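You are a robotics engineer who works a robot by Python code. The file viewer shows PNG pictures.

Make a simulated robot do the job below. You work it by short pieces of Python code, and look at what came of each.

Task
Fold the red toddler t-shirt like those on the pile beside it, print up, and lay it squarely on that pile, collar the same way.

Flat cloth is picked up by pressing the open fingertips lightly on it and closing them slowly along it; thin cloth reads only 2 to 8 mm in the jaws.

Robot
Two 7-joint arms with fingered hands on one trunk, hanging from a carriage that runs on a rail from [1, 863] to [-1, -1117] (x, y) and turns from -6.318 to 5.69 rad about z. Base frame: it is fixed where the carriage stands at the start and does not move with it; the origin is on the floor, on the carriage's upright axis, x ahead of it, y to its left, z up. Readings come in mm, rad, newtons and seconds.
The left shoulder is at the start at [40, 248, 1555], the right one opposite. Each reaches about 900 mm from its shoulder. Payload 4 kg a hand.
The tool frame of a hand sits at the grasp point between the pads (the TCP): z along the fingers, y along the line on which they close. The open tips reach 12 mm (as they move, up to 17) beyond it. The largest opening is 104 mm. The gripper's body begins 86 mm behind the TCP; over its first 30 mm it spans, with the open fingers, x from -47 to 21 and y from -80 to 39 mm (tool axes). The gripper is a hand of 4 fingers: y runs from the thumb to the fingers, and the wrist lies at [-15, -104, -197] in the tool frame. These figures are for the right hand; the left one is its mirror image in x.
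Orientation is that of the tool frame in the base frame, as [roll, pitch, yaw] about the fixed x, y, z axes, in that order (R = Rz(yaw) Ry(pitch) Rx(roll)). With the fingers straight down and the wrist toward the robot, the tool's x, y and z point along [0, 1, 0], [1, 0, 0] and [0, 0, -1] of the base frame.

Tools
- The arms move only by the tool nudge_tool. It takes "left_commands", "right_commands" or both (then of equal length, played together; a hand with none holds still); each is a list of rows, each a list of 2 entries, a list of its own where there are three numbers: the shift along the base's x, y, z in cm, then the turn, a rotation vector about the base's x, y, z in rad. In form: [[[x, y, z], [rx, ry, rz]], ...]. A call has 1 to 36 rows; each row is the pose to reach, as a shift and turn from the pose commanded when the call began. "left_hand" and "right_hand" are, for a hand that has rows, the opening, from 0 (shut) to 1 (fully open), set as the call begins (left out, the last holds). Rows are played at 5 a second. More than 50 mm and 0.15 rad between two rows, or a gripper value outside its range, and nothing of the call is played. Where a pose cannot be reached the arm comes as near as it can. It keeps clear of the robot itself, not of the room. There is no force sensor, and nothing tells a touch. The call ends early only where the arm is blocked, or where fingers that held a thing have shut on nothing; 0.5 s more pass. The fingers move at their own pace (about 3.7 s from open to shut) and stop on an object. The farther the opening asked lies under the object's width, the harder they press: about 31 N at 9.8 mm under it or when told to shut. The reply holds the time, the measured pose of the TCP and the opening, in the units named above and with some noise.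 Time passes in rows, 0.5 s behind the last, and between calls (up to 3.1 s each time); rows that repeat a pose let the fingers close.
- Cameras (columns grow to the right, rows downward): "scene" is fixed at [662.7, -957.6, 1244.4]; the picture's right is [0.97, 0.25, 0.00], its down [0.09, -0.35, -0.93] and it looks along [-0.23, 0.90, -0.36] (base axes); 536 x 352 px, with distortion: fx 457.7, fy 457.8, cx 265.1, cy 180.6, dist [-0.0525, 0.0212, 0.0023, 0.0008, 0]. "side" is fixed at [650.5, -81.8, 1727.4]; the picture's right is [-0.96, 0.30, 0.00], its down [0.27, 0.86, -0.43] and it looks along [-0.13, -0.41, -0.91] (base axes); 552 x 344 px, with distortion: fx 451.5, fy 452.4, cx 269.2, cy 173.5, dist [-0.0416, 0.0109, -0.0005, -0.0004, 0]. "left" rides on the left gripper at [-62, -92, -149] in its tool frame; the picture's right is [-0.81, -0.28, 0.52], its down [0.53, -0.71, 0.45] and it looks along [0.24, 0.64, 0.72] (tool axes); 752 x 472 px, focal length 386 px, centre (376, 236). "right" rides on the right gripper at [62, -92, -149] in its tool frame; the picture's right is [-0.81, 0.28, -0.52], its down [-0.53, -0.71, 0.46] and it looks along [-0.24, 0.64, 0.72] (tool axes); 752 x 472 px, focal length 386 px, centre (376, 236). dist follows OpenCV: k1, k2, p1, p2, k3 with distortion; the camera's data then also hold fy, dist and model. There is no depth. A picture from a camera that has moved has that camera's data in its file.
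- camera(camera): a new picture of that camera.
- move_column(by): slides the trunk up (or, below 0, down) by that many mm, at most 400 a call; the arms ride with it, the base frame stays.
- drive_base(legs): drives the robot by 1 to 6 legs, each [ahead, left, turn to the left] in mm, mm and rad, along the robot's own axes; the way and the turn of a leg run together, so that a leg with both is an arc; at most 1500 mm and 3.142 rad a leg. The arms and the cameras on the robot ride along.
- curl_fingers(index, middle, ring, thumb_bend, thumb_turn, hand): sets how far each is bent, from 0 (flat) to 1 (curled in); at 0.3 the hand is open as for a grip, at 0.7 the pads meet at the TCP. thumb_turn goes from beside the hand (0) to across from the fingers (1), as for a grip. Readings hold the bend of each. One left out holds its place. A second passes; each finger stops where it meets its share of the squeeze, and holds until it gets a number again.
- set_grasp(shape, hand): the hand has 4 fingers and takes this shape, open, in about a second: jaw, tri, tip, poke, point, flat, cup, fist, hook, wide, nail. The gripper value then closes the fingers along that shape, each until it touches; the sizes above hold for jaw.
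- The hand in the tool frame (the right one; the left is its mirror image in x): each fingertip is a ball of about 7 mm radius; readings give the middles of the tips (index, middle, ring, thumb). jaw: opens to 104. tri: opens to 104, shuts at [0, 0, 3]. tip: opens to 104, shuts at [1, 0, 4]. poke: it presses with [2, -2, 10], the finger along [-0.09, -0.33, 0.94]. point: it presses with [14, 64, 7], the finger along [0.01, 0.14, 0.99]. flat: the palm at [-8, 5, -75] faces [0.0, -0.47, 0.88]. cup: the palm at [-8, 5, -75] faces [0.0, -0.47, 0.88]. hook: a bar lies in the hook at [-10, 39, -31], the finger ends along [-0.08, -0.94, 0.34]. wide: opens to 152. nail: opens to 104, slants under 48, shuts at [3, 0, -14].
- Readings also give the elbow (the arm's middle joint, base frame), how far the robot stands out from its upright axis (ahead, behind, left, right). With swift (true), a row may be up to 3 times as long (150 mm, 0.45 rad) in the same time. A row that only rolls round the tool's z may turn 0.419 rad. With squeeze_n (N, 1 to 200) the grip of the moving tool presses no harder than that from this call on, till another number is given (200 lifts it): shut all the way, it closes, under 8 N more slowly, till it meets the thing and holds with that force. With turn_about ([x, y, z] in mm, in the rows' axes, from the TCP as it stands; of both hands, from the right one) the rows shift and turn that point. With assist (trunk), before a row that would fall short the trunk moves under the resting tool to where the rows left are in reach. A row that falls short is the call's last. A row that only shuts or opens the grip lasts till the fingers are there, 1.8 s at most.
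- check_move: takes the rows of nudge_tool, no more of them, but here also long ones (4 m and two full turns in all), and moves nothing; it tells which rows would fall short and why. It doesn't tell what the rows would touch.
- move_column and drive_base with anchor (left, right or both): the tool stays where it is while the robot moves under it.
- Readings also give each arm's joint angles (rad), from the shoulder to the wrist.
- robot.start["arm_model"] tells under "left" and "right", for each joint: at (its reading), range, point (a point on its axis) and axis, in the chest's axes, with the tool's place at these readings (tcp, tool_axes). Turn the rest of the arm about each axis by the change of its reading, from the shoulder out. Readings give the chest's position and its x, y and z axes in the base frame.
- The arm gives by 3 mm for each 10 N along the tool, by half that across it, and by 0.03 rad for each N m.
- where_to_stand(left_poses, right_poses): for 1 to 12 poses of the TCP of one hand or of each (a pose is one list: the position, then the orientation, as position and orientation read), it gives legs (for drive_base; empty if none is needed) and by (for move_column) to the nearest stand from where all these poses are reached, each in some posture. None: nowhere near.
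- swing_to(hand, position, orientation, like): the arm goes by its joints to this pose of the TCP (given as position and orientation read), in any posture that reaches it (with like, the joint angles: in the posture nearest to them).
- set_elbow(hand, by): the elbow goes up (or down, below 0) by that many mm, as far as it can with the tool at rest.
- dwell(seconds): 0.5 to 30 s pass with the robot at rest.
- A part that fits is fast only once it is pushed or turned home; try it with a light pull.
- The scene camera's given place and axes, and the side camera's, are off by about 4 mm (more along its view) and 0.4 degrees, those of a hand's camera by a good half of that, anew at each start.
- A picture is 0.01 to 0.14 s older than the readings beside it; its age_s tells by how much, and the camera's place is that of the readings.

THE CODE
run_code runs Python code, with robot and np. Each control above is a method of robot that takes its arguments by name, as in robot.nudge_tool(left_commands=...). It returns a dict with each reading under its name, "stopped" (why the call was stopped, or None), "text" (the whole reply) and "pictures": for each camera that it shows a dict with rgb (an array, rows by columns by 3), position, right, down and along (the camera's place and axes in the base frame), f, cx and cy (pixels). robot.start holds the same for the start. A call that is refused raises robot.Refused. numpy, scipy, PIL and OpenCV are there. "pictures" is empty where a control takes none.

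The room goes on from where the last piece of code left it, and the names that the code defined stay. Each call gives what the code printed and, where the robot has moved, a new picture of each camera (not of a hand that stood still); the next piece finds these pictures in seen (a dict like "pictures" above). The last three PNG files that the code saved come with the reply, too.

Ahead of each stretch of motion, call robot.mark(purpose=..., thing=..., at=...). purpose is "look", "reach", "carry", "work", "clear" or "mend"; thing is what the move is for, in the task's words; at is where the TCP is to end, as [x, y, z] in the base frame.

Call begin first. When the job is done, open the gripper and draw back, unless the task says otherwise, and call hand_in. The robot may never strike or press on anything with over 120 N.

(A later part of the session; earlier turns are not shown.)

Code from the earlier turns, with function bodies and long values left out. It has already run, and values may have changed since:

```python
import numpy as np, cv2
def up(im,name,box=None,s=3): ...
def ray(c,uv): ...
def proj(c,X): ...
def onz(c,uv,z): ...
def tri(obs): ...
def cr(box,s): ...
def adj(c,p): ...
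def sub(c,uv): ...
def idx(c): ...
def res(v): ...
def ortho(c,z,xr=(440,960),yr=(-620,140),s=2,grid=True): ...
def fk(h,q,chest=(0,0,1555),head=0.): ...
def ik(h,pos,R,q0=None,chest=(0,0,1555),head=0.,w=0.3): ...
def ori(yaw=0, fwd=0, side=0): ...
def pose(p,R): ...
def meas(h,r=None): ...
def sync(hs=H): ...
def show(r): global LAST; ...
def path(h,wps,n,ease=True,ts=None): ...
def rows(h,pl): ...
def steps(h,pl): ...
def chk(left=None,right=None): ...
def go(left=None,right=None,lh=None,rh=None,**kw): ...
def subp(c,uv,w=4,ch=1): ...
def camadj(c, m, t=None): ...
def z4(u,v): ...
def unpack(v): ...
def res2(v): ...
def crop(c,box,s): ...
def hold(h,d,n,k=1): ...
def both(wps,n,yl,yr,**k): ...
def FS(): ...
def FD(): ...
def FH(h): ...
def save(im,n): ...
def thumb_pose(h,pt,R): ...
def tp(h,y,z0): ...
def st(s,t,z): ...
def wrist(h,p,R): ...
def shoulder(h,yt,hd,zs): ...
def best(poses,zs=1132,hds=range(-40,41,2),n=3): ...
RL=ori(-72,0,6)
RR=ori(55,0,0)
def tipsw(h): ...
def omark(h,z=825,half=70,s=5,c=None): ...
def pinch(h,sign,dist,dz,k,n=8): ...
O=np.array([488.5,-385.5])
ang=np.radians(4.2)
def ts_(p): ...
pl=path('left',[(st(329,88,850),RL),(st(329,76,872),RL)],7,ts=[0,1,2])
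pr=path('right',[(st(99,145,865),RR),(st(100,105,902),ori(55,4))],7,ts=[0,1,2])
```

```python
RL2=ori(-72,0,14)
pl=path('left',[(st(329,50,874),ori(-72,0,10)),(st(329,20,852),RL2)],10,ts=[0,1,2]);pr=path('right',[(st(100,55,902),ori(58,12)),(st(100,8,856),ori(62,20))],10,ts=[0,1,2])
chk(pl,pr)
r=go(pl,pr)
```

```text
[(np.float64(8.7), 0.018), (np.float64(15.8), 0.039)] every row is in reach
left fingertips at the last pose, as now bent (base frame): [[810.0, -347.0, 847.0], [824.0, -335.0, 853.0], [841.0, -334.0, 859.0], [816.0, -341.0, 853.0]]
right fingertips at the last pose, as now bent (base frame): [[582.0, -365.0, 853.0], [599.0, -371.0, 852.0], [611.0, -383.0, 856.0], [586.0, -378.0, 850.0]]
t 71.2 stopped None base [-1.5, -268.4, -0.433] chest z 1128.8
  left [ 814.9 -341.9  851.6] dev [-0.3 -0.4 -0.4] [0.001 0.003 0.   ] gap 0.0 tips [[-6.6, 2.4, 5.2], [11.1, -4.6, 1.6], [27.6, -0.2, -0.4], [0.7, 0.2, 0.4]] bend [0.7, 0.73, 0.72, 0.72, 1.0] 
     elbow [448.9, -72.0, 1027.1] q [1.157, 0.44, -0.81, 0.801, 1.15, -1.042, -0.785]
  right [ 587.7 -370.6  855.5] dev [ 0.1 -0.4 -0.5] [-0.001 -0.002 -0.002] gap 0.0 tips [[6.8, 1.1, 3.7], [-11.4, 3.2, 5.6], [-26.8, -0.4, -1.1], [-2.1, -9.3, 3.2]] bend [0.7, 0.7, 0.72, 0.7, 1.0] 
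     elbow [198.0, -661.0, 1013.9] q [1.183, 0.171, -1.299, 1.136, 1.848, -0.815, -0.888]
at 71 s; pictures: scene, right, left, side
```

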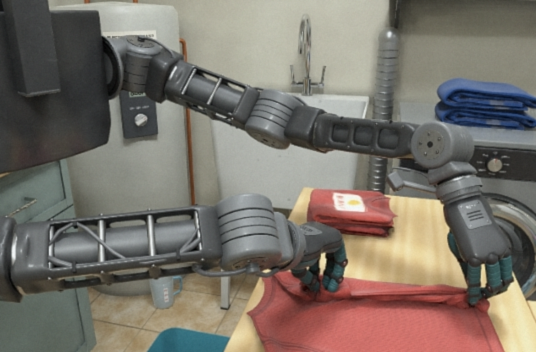

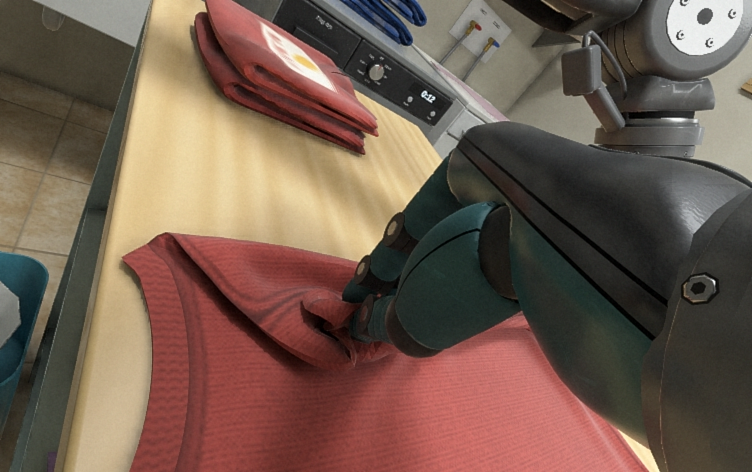

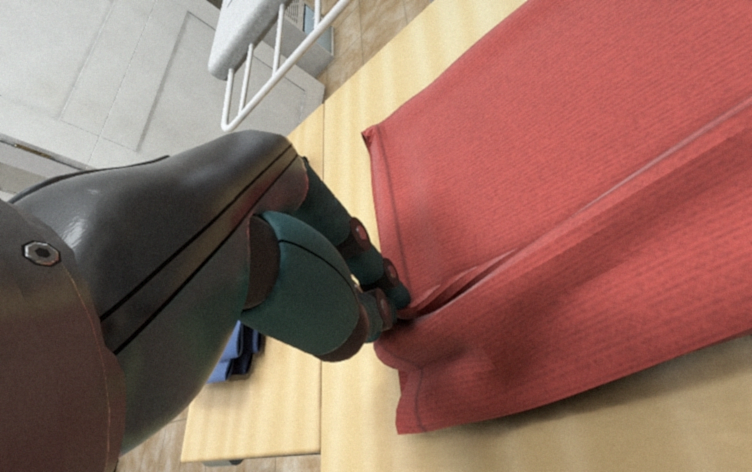

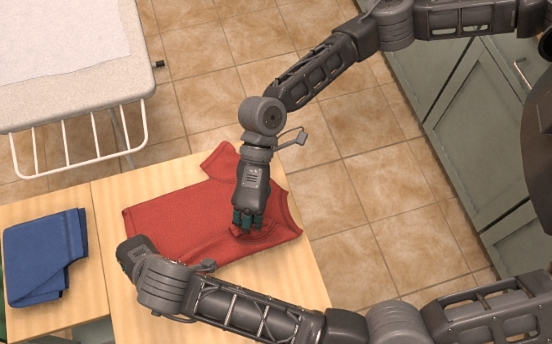

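```python
def omap(c,z=827,xr=(440,880),yr=(-620,-180),s=2.8,tl=(-72,0,72)):
    im=ortho(c,z,xr,yr,s)
    f=lambda p:(int((yr[1]-p[1])*s),int((xr[1]-p[0])*s))
    for t in tl: cv2.line(im,f(st(-20,t,0)),f(st(375,t,0)),(0,255,0),1)
    return im
save(omap(FD()),'a.png');save(omap(FH('left'),829),'b.png')
save(crop(seen['scene'],(240,200,536,352),5),'c.png')
```

```text
at 71 s; pictures: a.png, b.png, c.png
```

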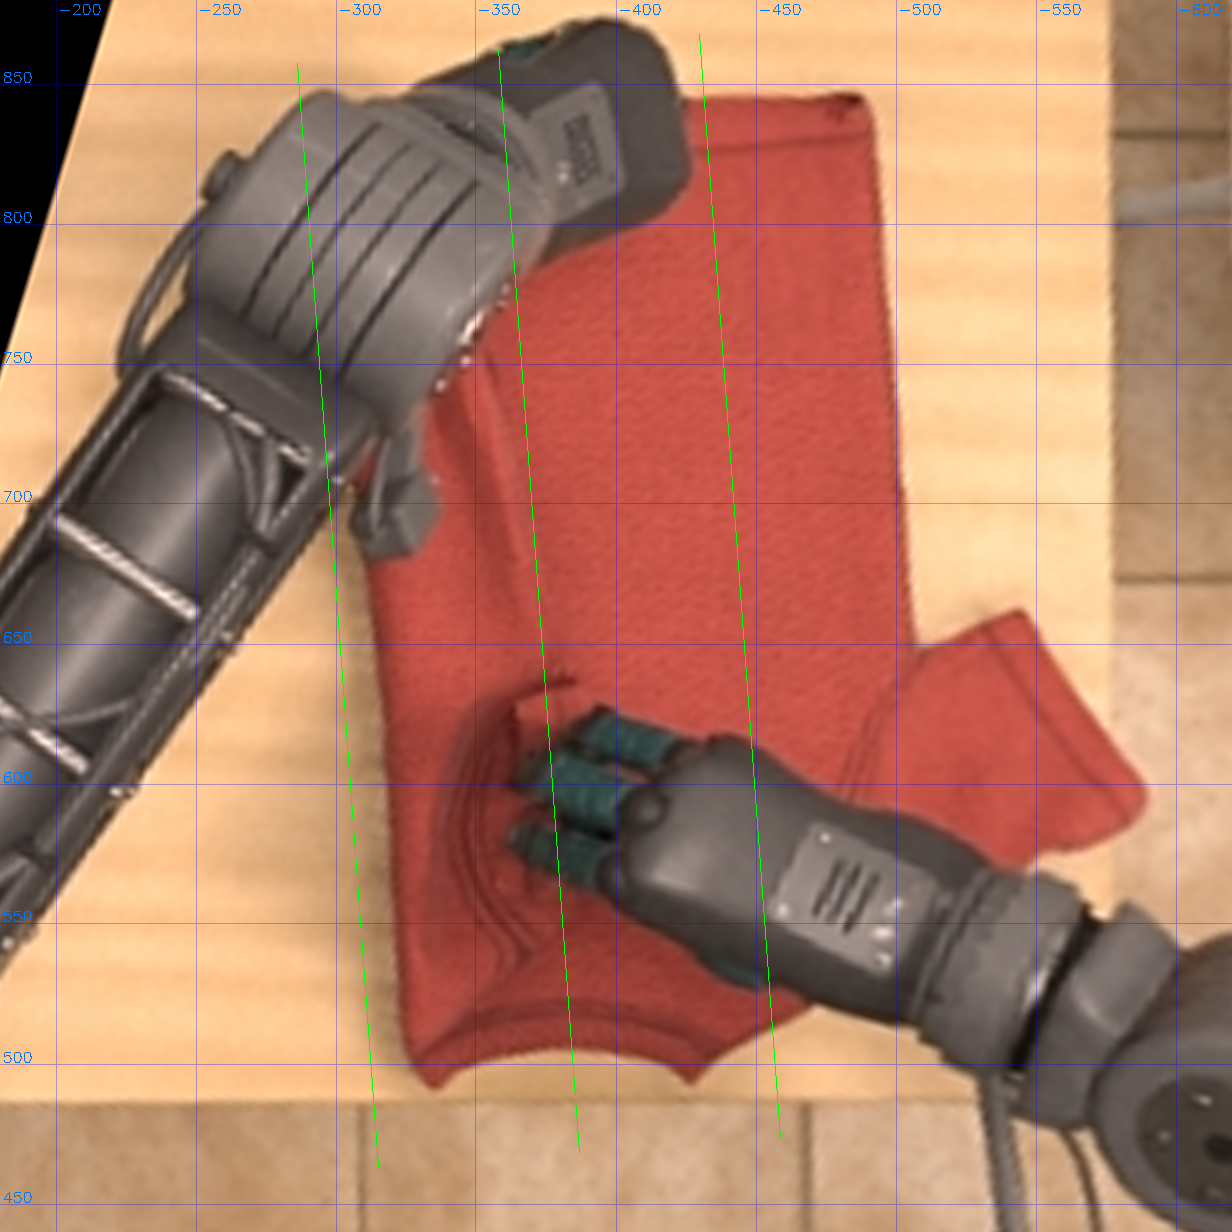

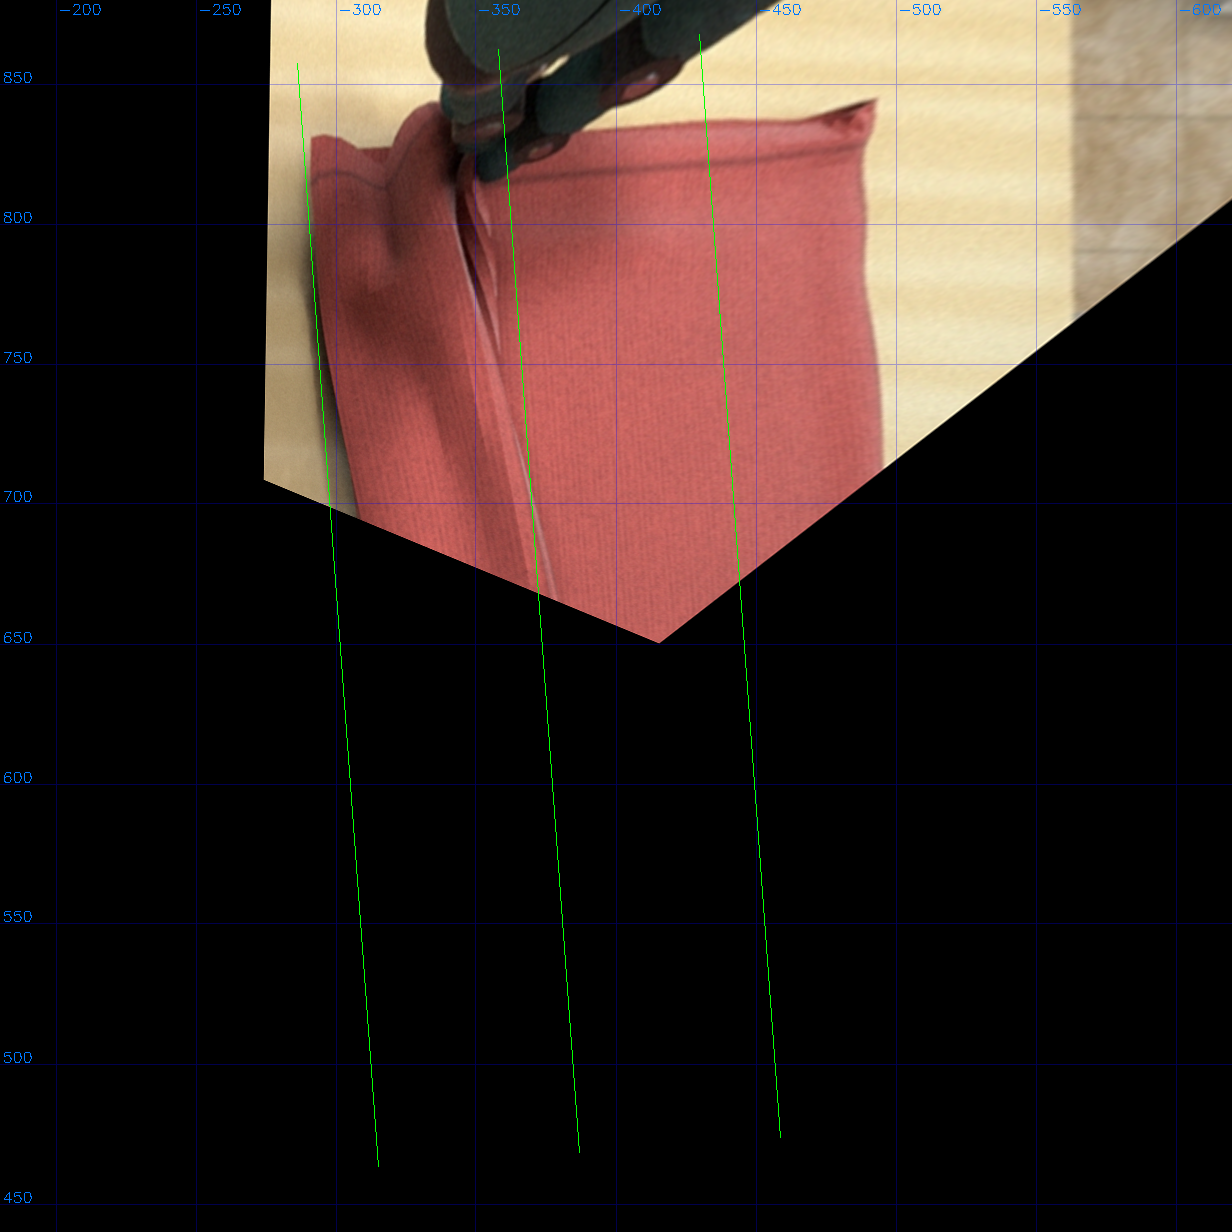

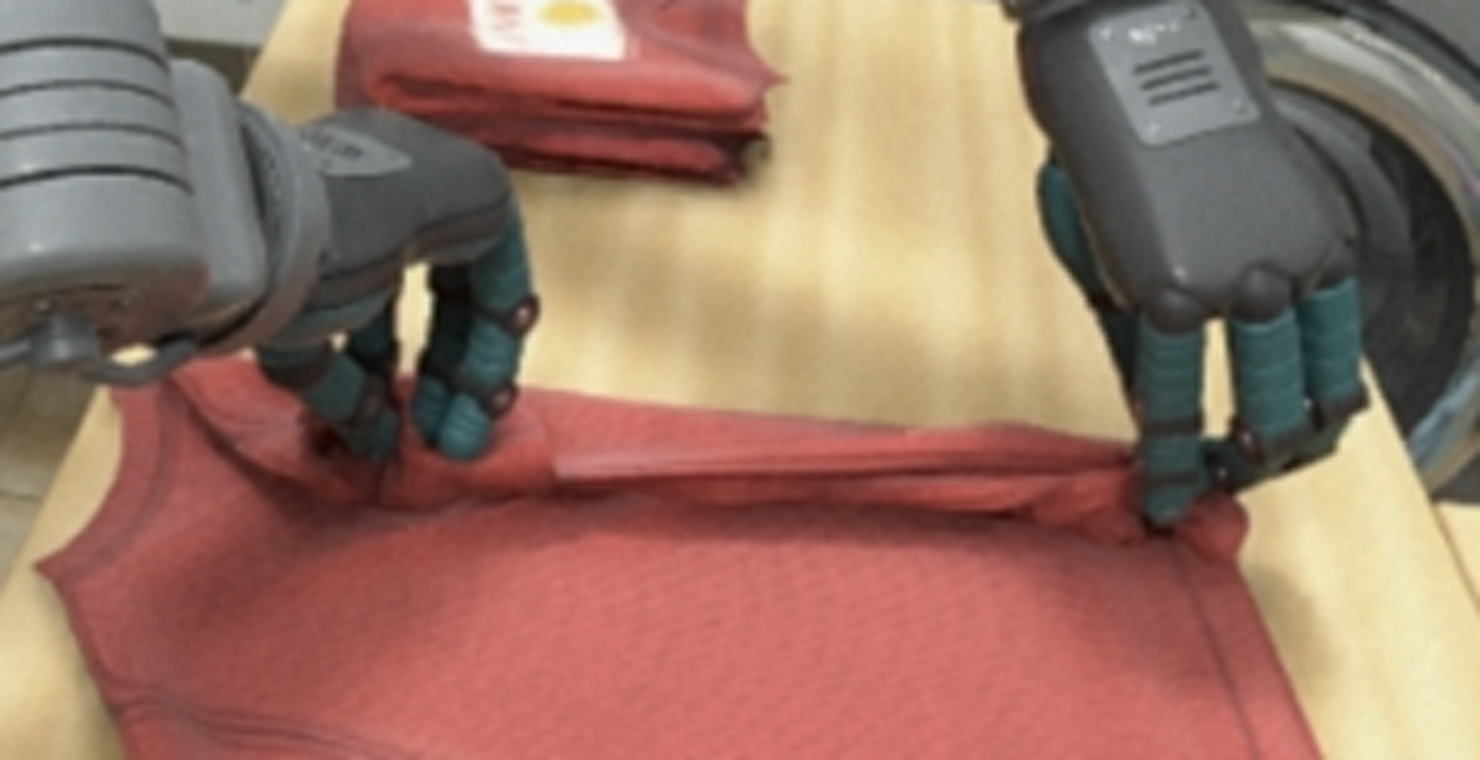

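```python
pl=path('left',[(st(329,20,848),RL2)],6);pr=path('right',[(st(100,34,849),ori(62,20))],6)
r=go(pl,pr)
for n in('side','scene'): seen[n]=robot.camera(camera=n)['pictures'][n]
def fresh(*ns):
    for n in ns or('side','scene','left','right'): seen[n]=robot.camera(camera=n)['pictures'][n]
fresh('right')
save(omap(FD(),830),'a.png');save(omap(FH('right'),830,(440,700),(-480,-240),4),'b.png')
```

```text
t 72.9 stopped None base [-1.5, -268.3, -0.433] chest z 1128.8
  left [ 815.  -342.1  848.2] dev [-0.2 -0.6  0.2] [ 0.     0.001 -0.002] gap 0.0 tips [[-6.6, 2.4, 5.2], [11.1, -4.6, 1.6], [27.6, -0.2, -0.4], [0.7, 0.2, 0.4]] bend [0.7, 0.73, 0.72, 0.72, 1.0] 
     elbow [448.9, -72.1, 1025.0] q [1.154, 0.438, -0.81, 0.798, 1.15, -1.035, -0.789]
  right [ 585.9 -344.3  849. ] dev [ 0.2 -0.   0. ] [-0.001 -0.001 -0.005] gap 0.0 tips [[7.0, 2.4, 4.4], [-11.4, 3.2, 5.6], [-26.8, -0.4, -1.1], [-2.1, -9.3, 3.2]] bend [0.7, 0.7, 0.72, 0.7, 1.0] 
     elbow [202.0, -649.0, 1009.9] q [1.175, 0.133, -1.319, 1.14, 1.812, -0.778, -0.845]
at 73 s; pictures: scene, right, left, side, a.png, b.png
```

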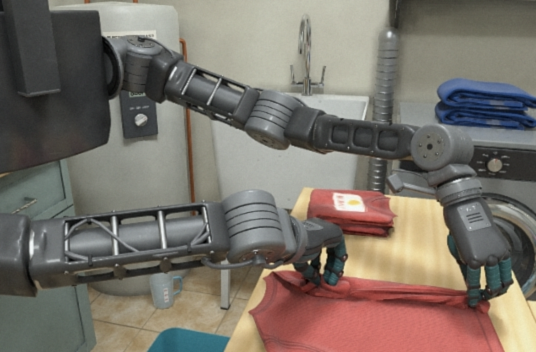

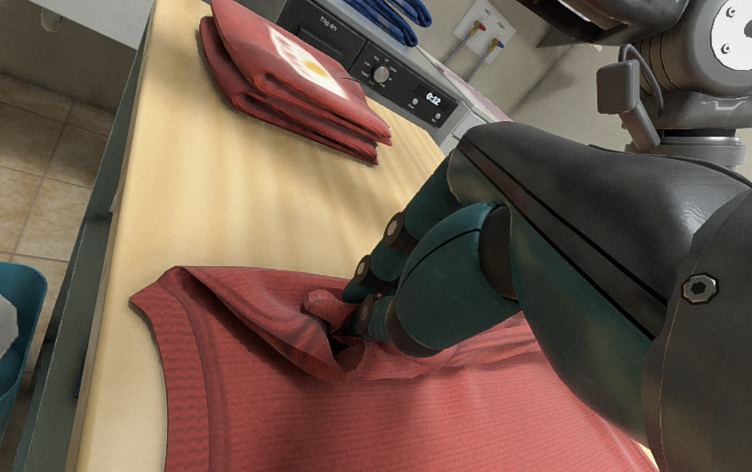

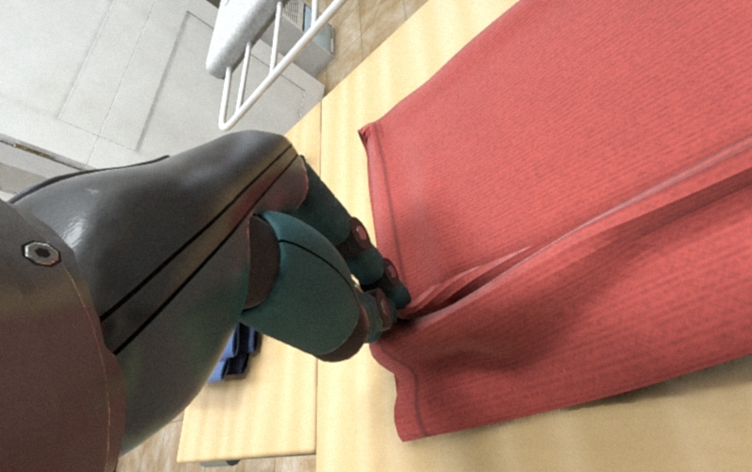

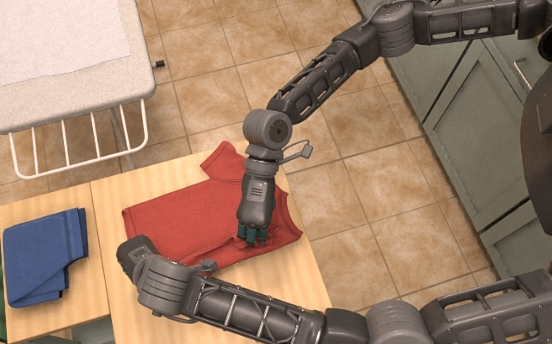

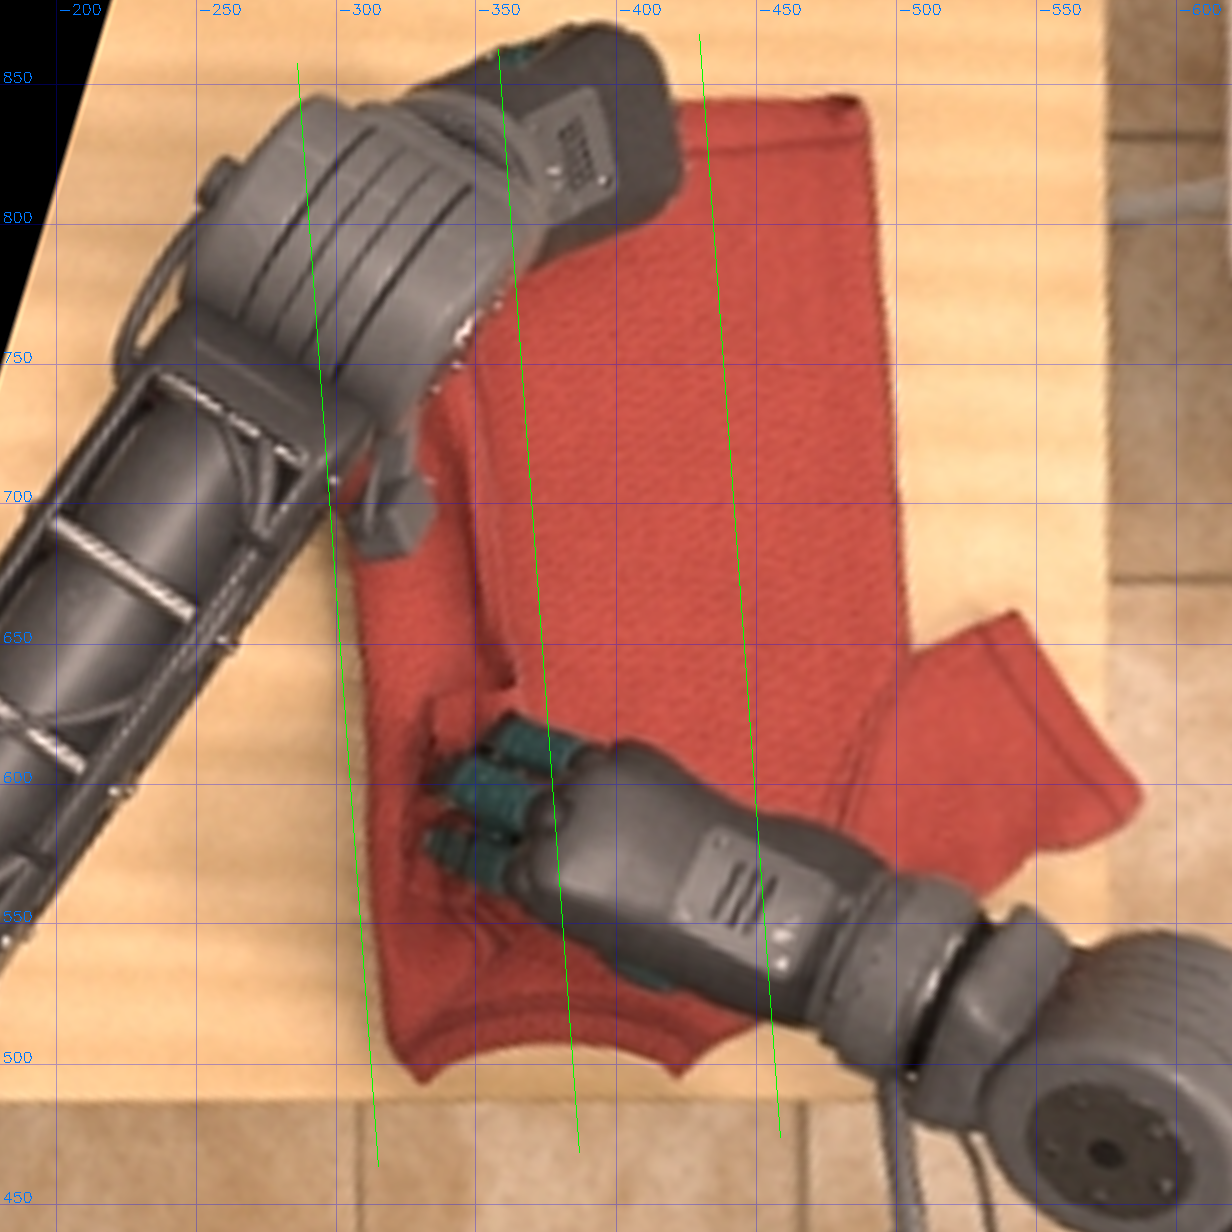

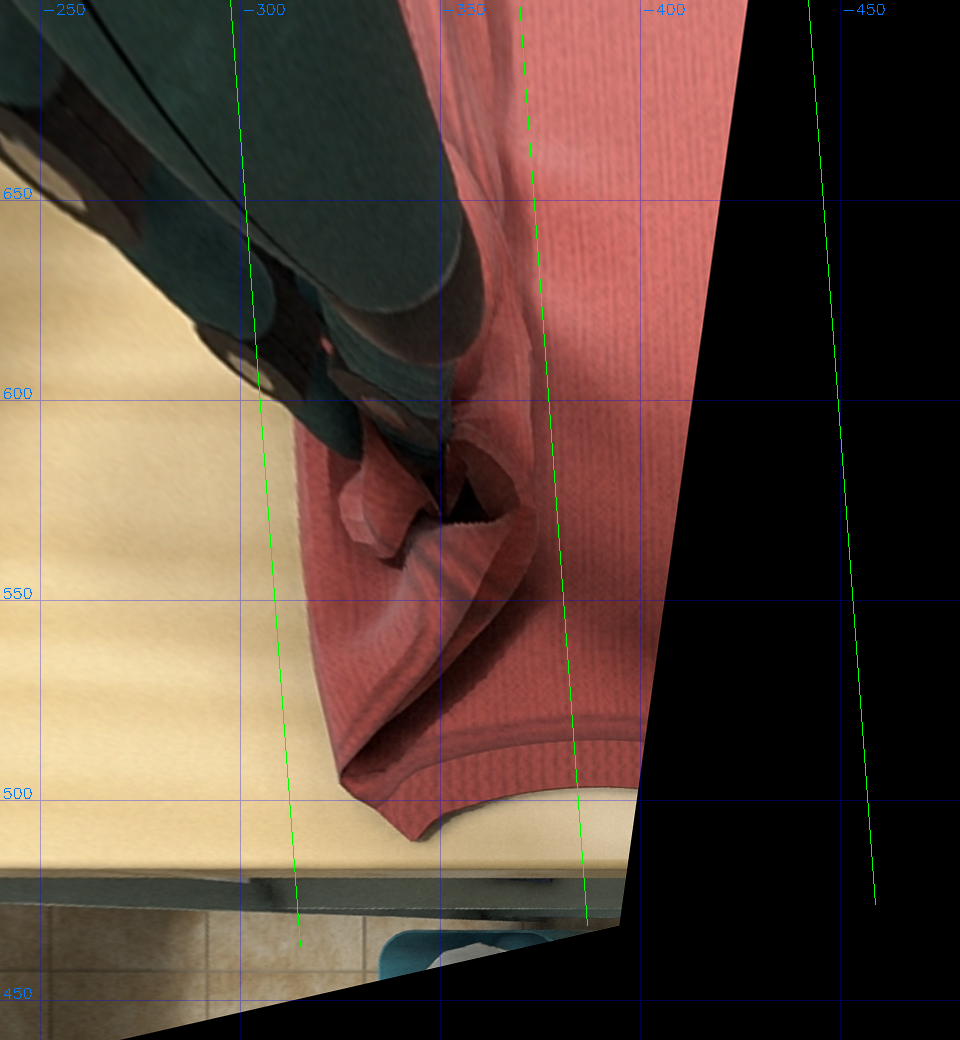

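```python
def tip_pose(pt,R,tip): return (np.array(pt,float)-R@np.array(tip,float),R)
fr=tipsw('right');print(fr.round(),[ts_(x).round() for x in fr])
Rb=ori(70,-12,0)
pr=path('right',[tip_pose(st(100,30,846),Rb,(-2,33,4))],10,ease=False)
pl=path('left',[(st(329,8,850),ori(-72,0,17)),(st(326,8,885),ori(-72,0,17))],10,ease=False,ts=[0,1,2])
chk(pl,pr)
r=go(pl,pr,0.28,0.5)
fresh();save(omap(FD(),830),'a.png');save(crop(seen['scene'],(240,200,536,352),5),'c.png')
```

```text
[[ 582. -338.  846.]
 [ 598. -345.  845.]
 [ 609. -358.  850.]
 [ 584. -352.  843.]] [array([96., 41.]), array([112.,  32.]), array([122.,  19.]), array([98., 26.])]
[(np.float64(10.2), 0.01), (np.float64(3.6), 0.058)] every row is in reach
left fingertips at the last pose, as now bent (base frame): [[809.0, -359.0, 880.0], [822.0, -347.0, 887.0], [838.0, -346.0, 894.0], [814.0, -354.0, 886.0]]
right fingertips at the last pose, as now bent (base frame): [[567.0, -374.0, 852.0], [584.0, -379.0, 850.0], [599.0, -387.0, 857.0], [572.0, -387.0, 856.0]]
t 75.6 stopped None base [-1.5, -268.4, -0.433] chest z 1129.8
  left [ 812.6 -354.8  884.9] dev [-0.4 -1.2 -0.1] [-0.003 -0.001 -0.   ] gap 31.2 tips [[-6.3, 21.9, 4.1], [10.6, 21.9, 4.5], [28.0, 21.8, 0.1], [-0.7, -22.7, 4.0]] bend [0.59, 0.59, 0.59, 0.58, 1.0] 
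     elbow [452.0, -66.9, 1036.9] q [1.19, 0.463, -0.857, 0.894, 1.115, -1.049, -0.7]
  right [ 573.4 -377.4  857.1] dev [ 0.  -0.3  0.3] [ 0.001  0.003 -0.003] gap 52.1 tips [[6.1, 33.8, 4.3], [-11.3, 33.1, 4.4], [-28.5, 33.0, -0.5], [0.1, -33.4, 3.7]] bend [0.5, 0.5, 0.5, 0.5, 1.0] 
     elbow [247.1, -586.9, 1088.9] q [1.438, -0.098, -1.517, 0.85, 1.728, -1.21, -0.764]
at 76 s; pictures: scene, right, left, side, a.png, c.png
```

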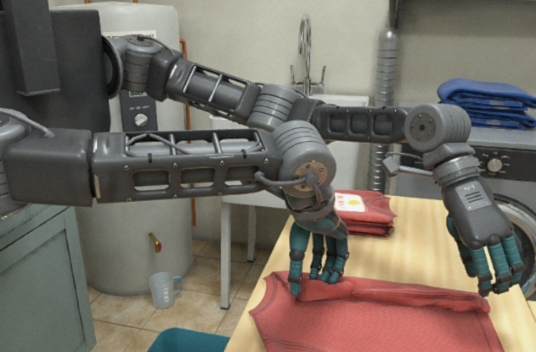

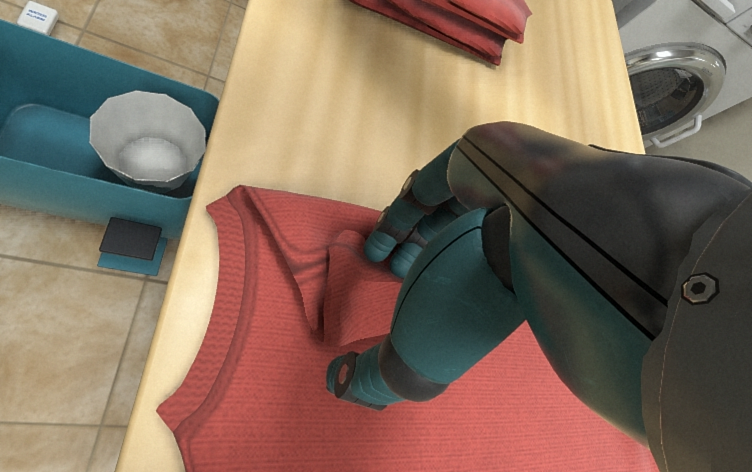

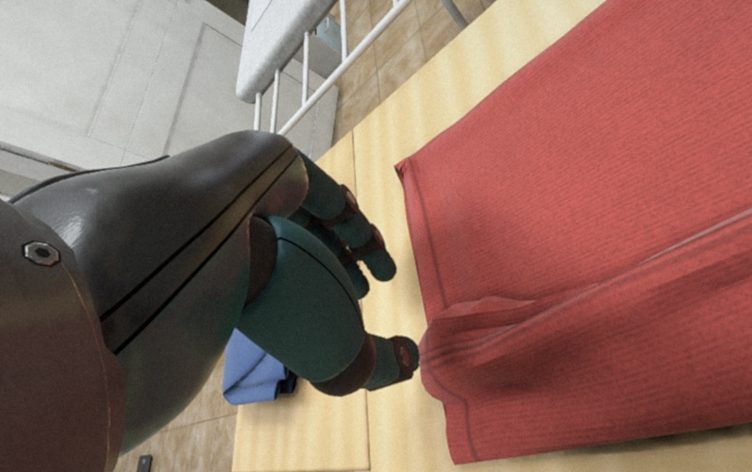

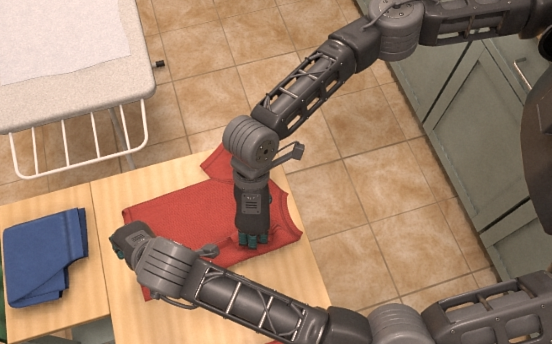

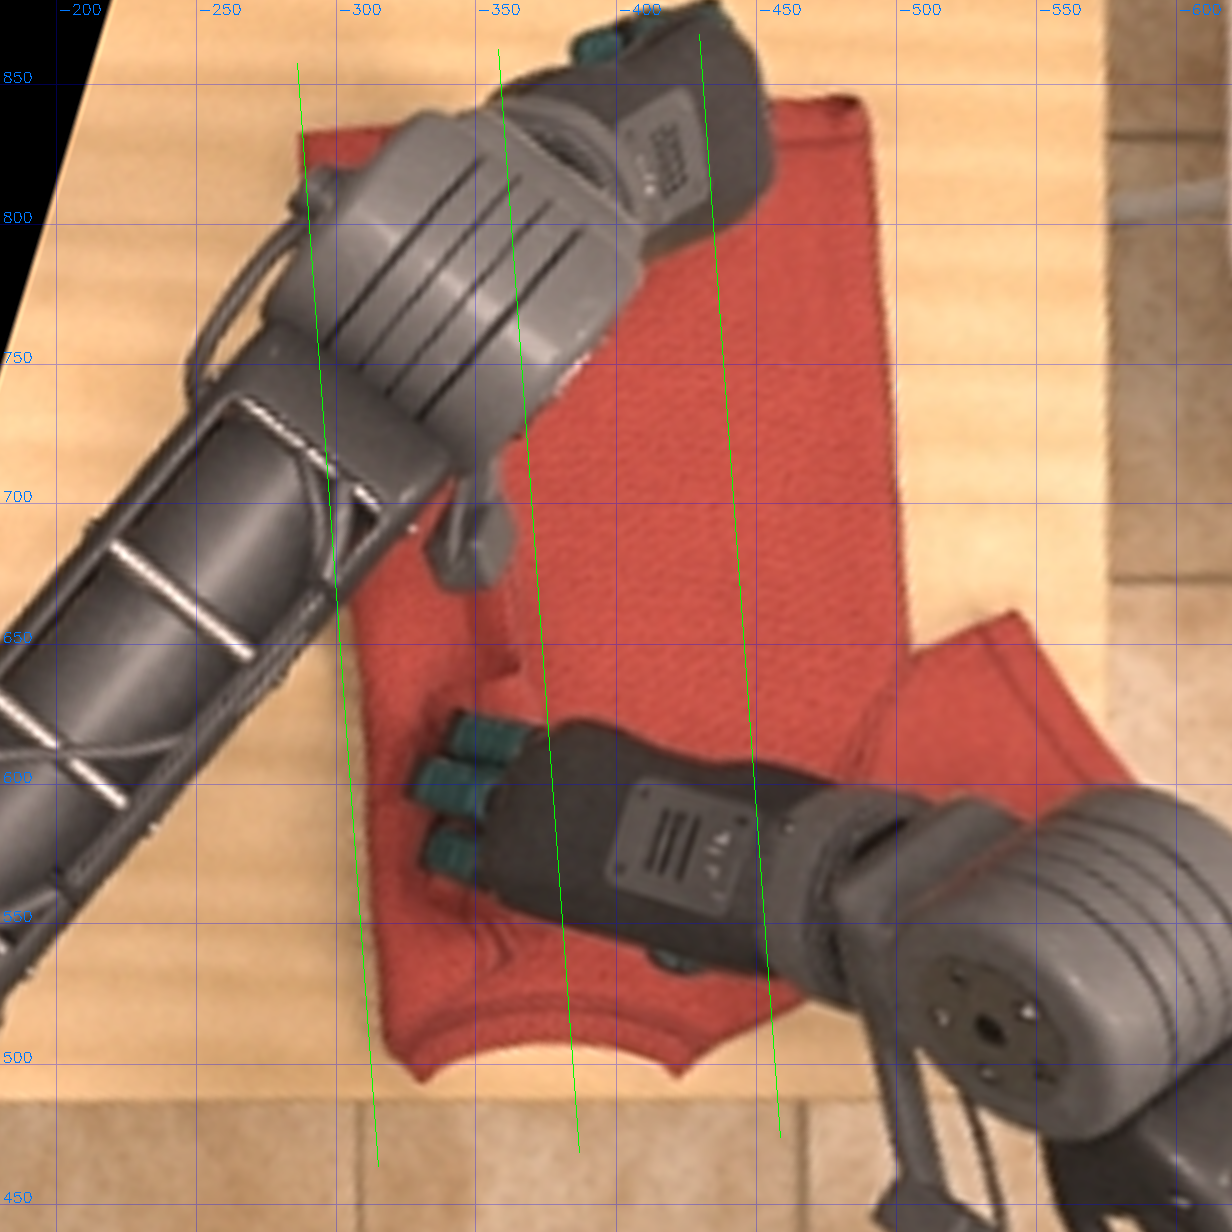

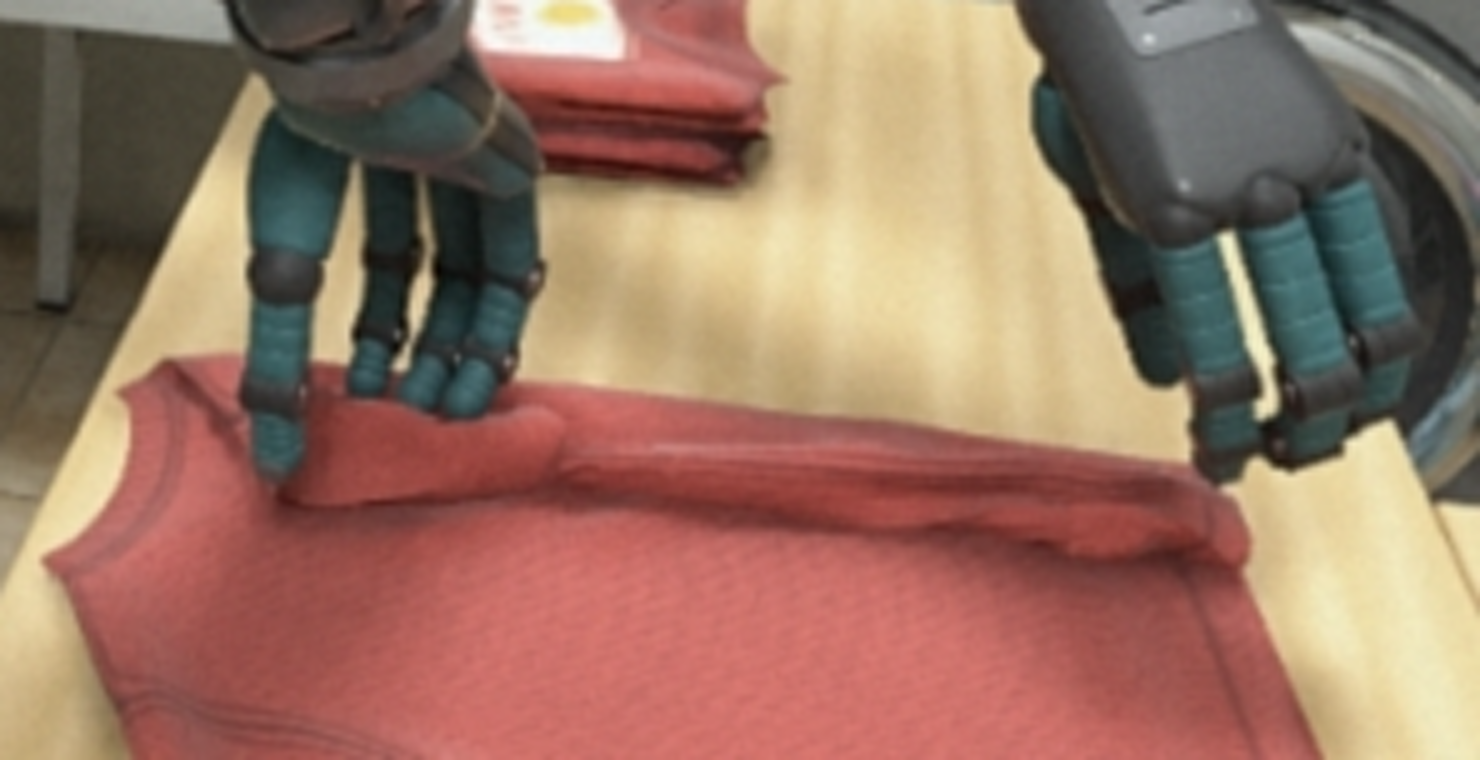

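```python
pr=path('right',[tip_pose(st(103,20,843.5),Rb,(-2,33,4)),tip_pose(st(112,-15,843),Rb,(-2,33,4))],8,ts=[0,1,4])
chk(None,pr)
r=go(None,pr)
fresh();save(omap(FD(),830),'a.png');save(crop(seen['scene'],(240,200,536,352),5),'c.png')
```

```text
[(np.float64(7.5), 0.0)] every row is in reach
right fingertips at the last pose, as now bent (base frame): [[594.0, -390.0, 843.0], [610.0, -395.0, 843.0], [626.0, -401.0, 847.0], [577.0, -453.0, 858.0]]
t 77.5 stopped None base [-1.5, -268.4, -0.433] chest z 1129.8
  left [ 813.  -354.5  885. ] dev [-0.  -0.9  0. ] [-0.003 -0.001 -0.   ] gap 31.2 tips [[-6.3, 21.9, 4.1], [10.6, 21.9, 4.5], [28.0, 21.8, 0.1], [-0.7, -22.7, 4.0]] bend [0.59, 0.59, 0.59, 0.58, 1.0] 
     elbow [452.0, -66.1, 1037.0] q [1.19, 0.463, -0.857, 0.894, 1.115, -1.049, -0.7]
  right [ 588.5 -421.4  854.2] dev [-0.2 -0.3  0.4] [ 0.003  0.002 -0.003] gap 52.1 tips [[6.1, 33.8, 4.3], [-11.3, 33.1, 4.4], [-28.5, 33.0, -0.5], [0.1, -33.4, 3.7]] bend [0.5, 0.5, 0.5, 0.5, 1.0] 
     elbow [246.2, -590.2, 1087.1] q [1.429, -0.089, -1.482, 0.735, 1.74, -1.248, -0.892]
at 78 s; pictures: scene, right, side, a.png, c.png
```

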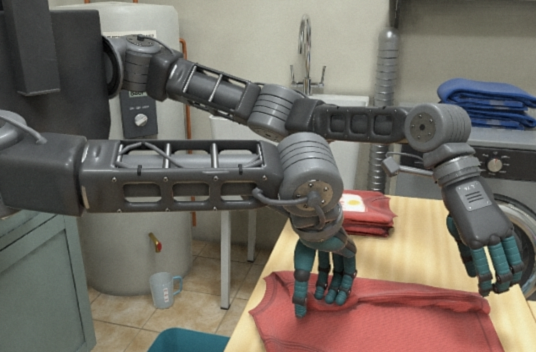

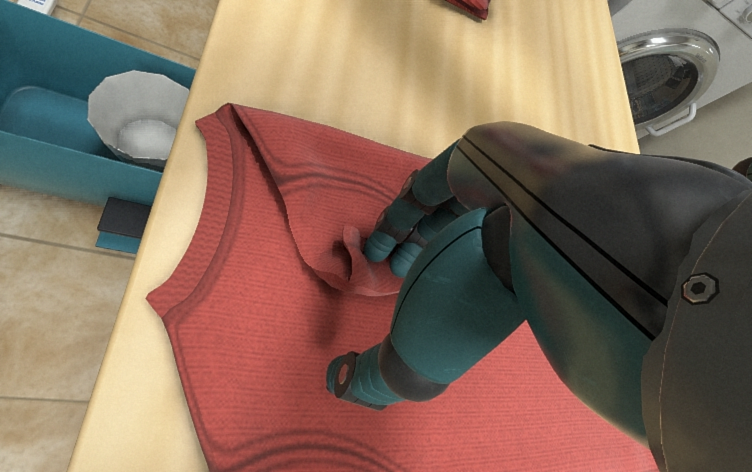

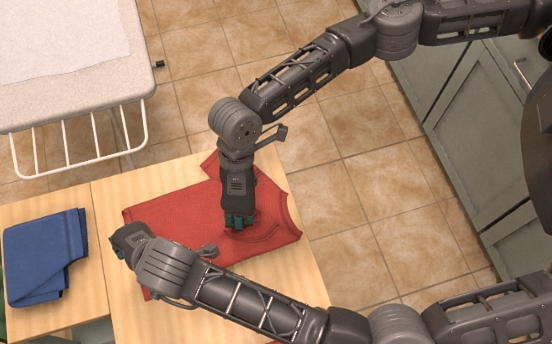

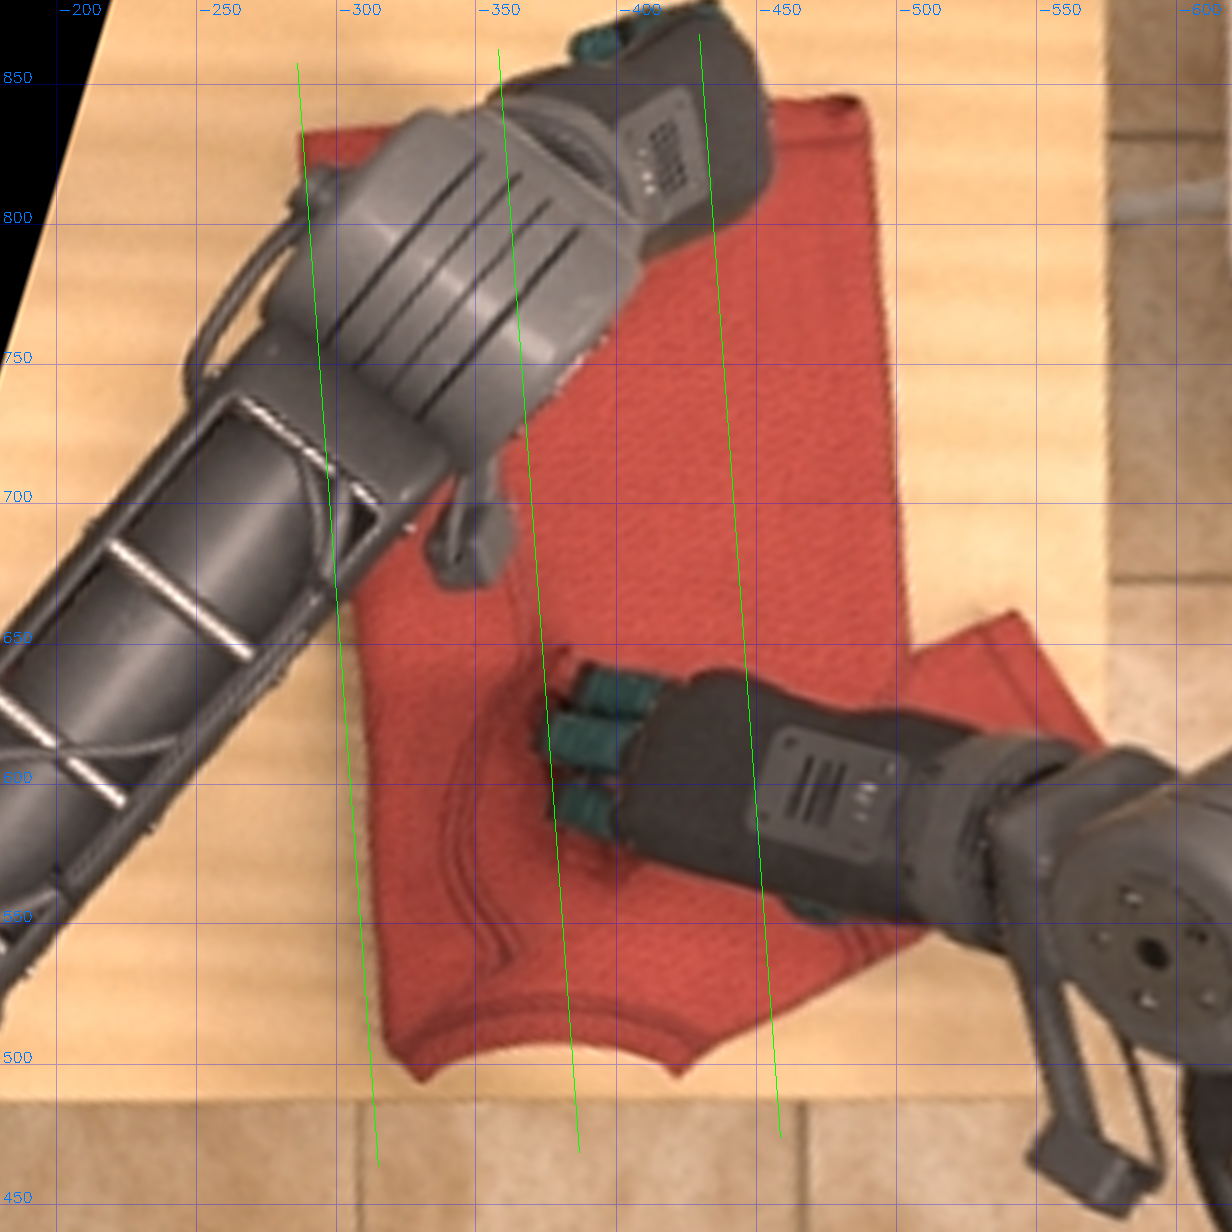

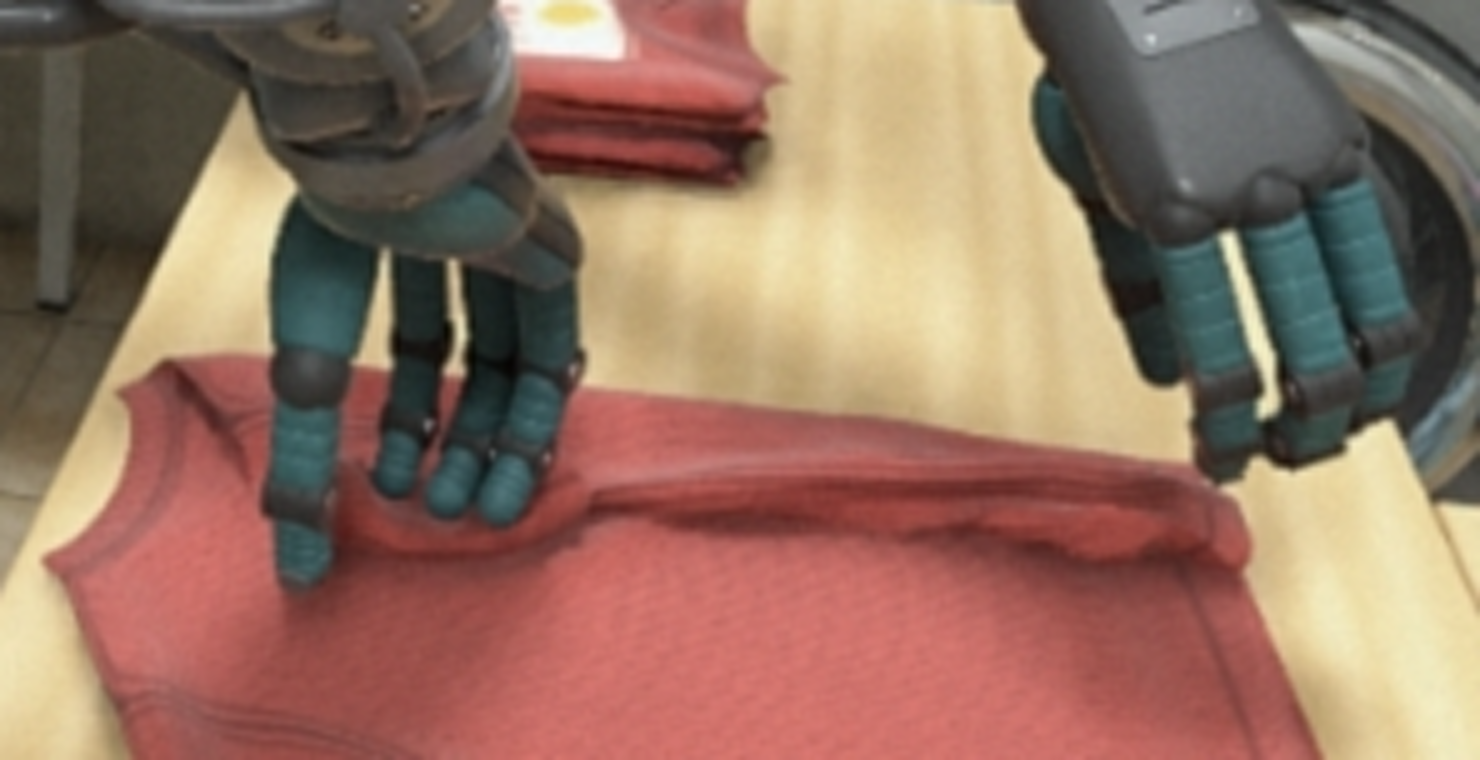

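```python
pr=path('right',[tip_pose(st(116,-45,841.5),ori(70,-10),(-2,33,4)),tip_pose(st(118,-68,843),ori(70,-7),(-2,33,4)),(st(120,-135,885),ori(70,0))],13,ts=[0,1,1.8,3.6])
chk(None,pr)
r=go(None,pr)
fresh();save(omap(FD(),829),'a.png');save(crop(seen['scene'],(240,200,536,352),5),'c.png')
```

```text
[(np.float64(10.3), 0.024)] every row is in reach
right fingertips at the last pose, as now bent (base frame): [[624.0, -478.0, 881.0], [640.0, -483.0, 881.0], [656.0, -490.0, 885.0], [606.0, -543.0, 882.0]]
t 80.8 stopped None base [-1.5, -268.4, -0.433] chest z 1129.8
  left [ 812.9 -354.5  885. ] dev [-0.1 -0.9  0. ] [-0.001 -0.001  0.   ] gap 31.2 tips [[-6.3, 21.9, 4.1], [10.6, 21.9, 4.5], [28.0, 21.8, 0.1], [-0.7, -22.7, 4.0]] bend [0.59, 0.59, 0.59, 0.58, 1.0] 
     elbow [452.0, -66.1, 1037.0] q [1.19, 0.463, -0.857, 0.894, 1.115, -1.049, -0.7]
  right [ 618.3 -511.4  884.7] dev [ 0.2 -0.1 -0.3] [-0.002 -0.001  0.001] gap 52.1 tips [[6.1, 33.8, 4.3], [-11.3, 33.1, 4.4], [-28.5, 33.0, -0.5], [0.1, -33.4, 3.7]] bend [0.5, 0.5, 0.5, 0.5, 1.0] 
     elbow [243.9, -598.9, 1095.9] q [1.443, -0.063, -1.328, 0.424, 1.901, -1.328, -1.265]
at 81 s; pictures: scene, right, side, a.png, c.png
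```

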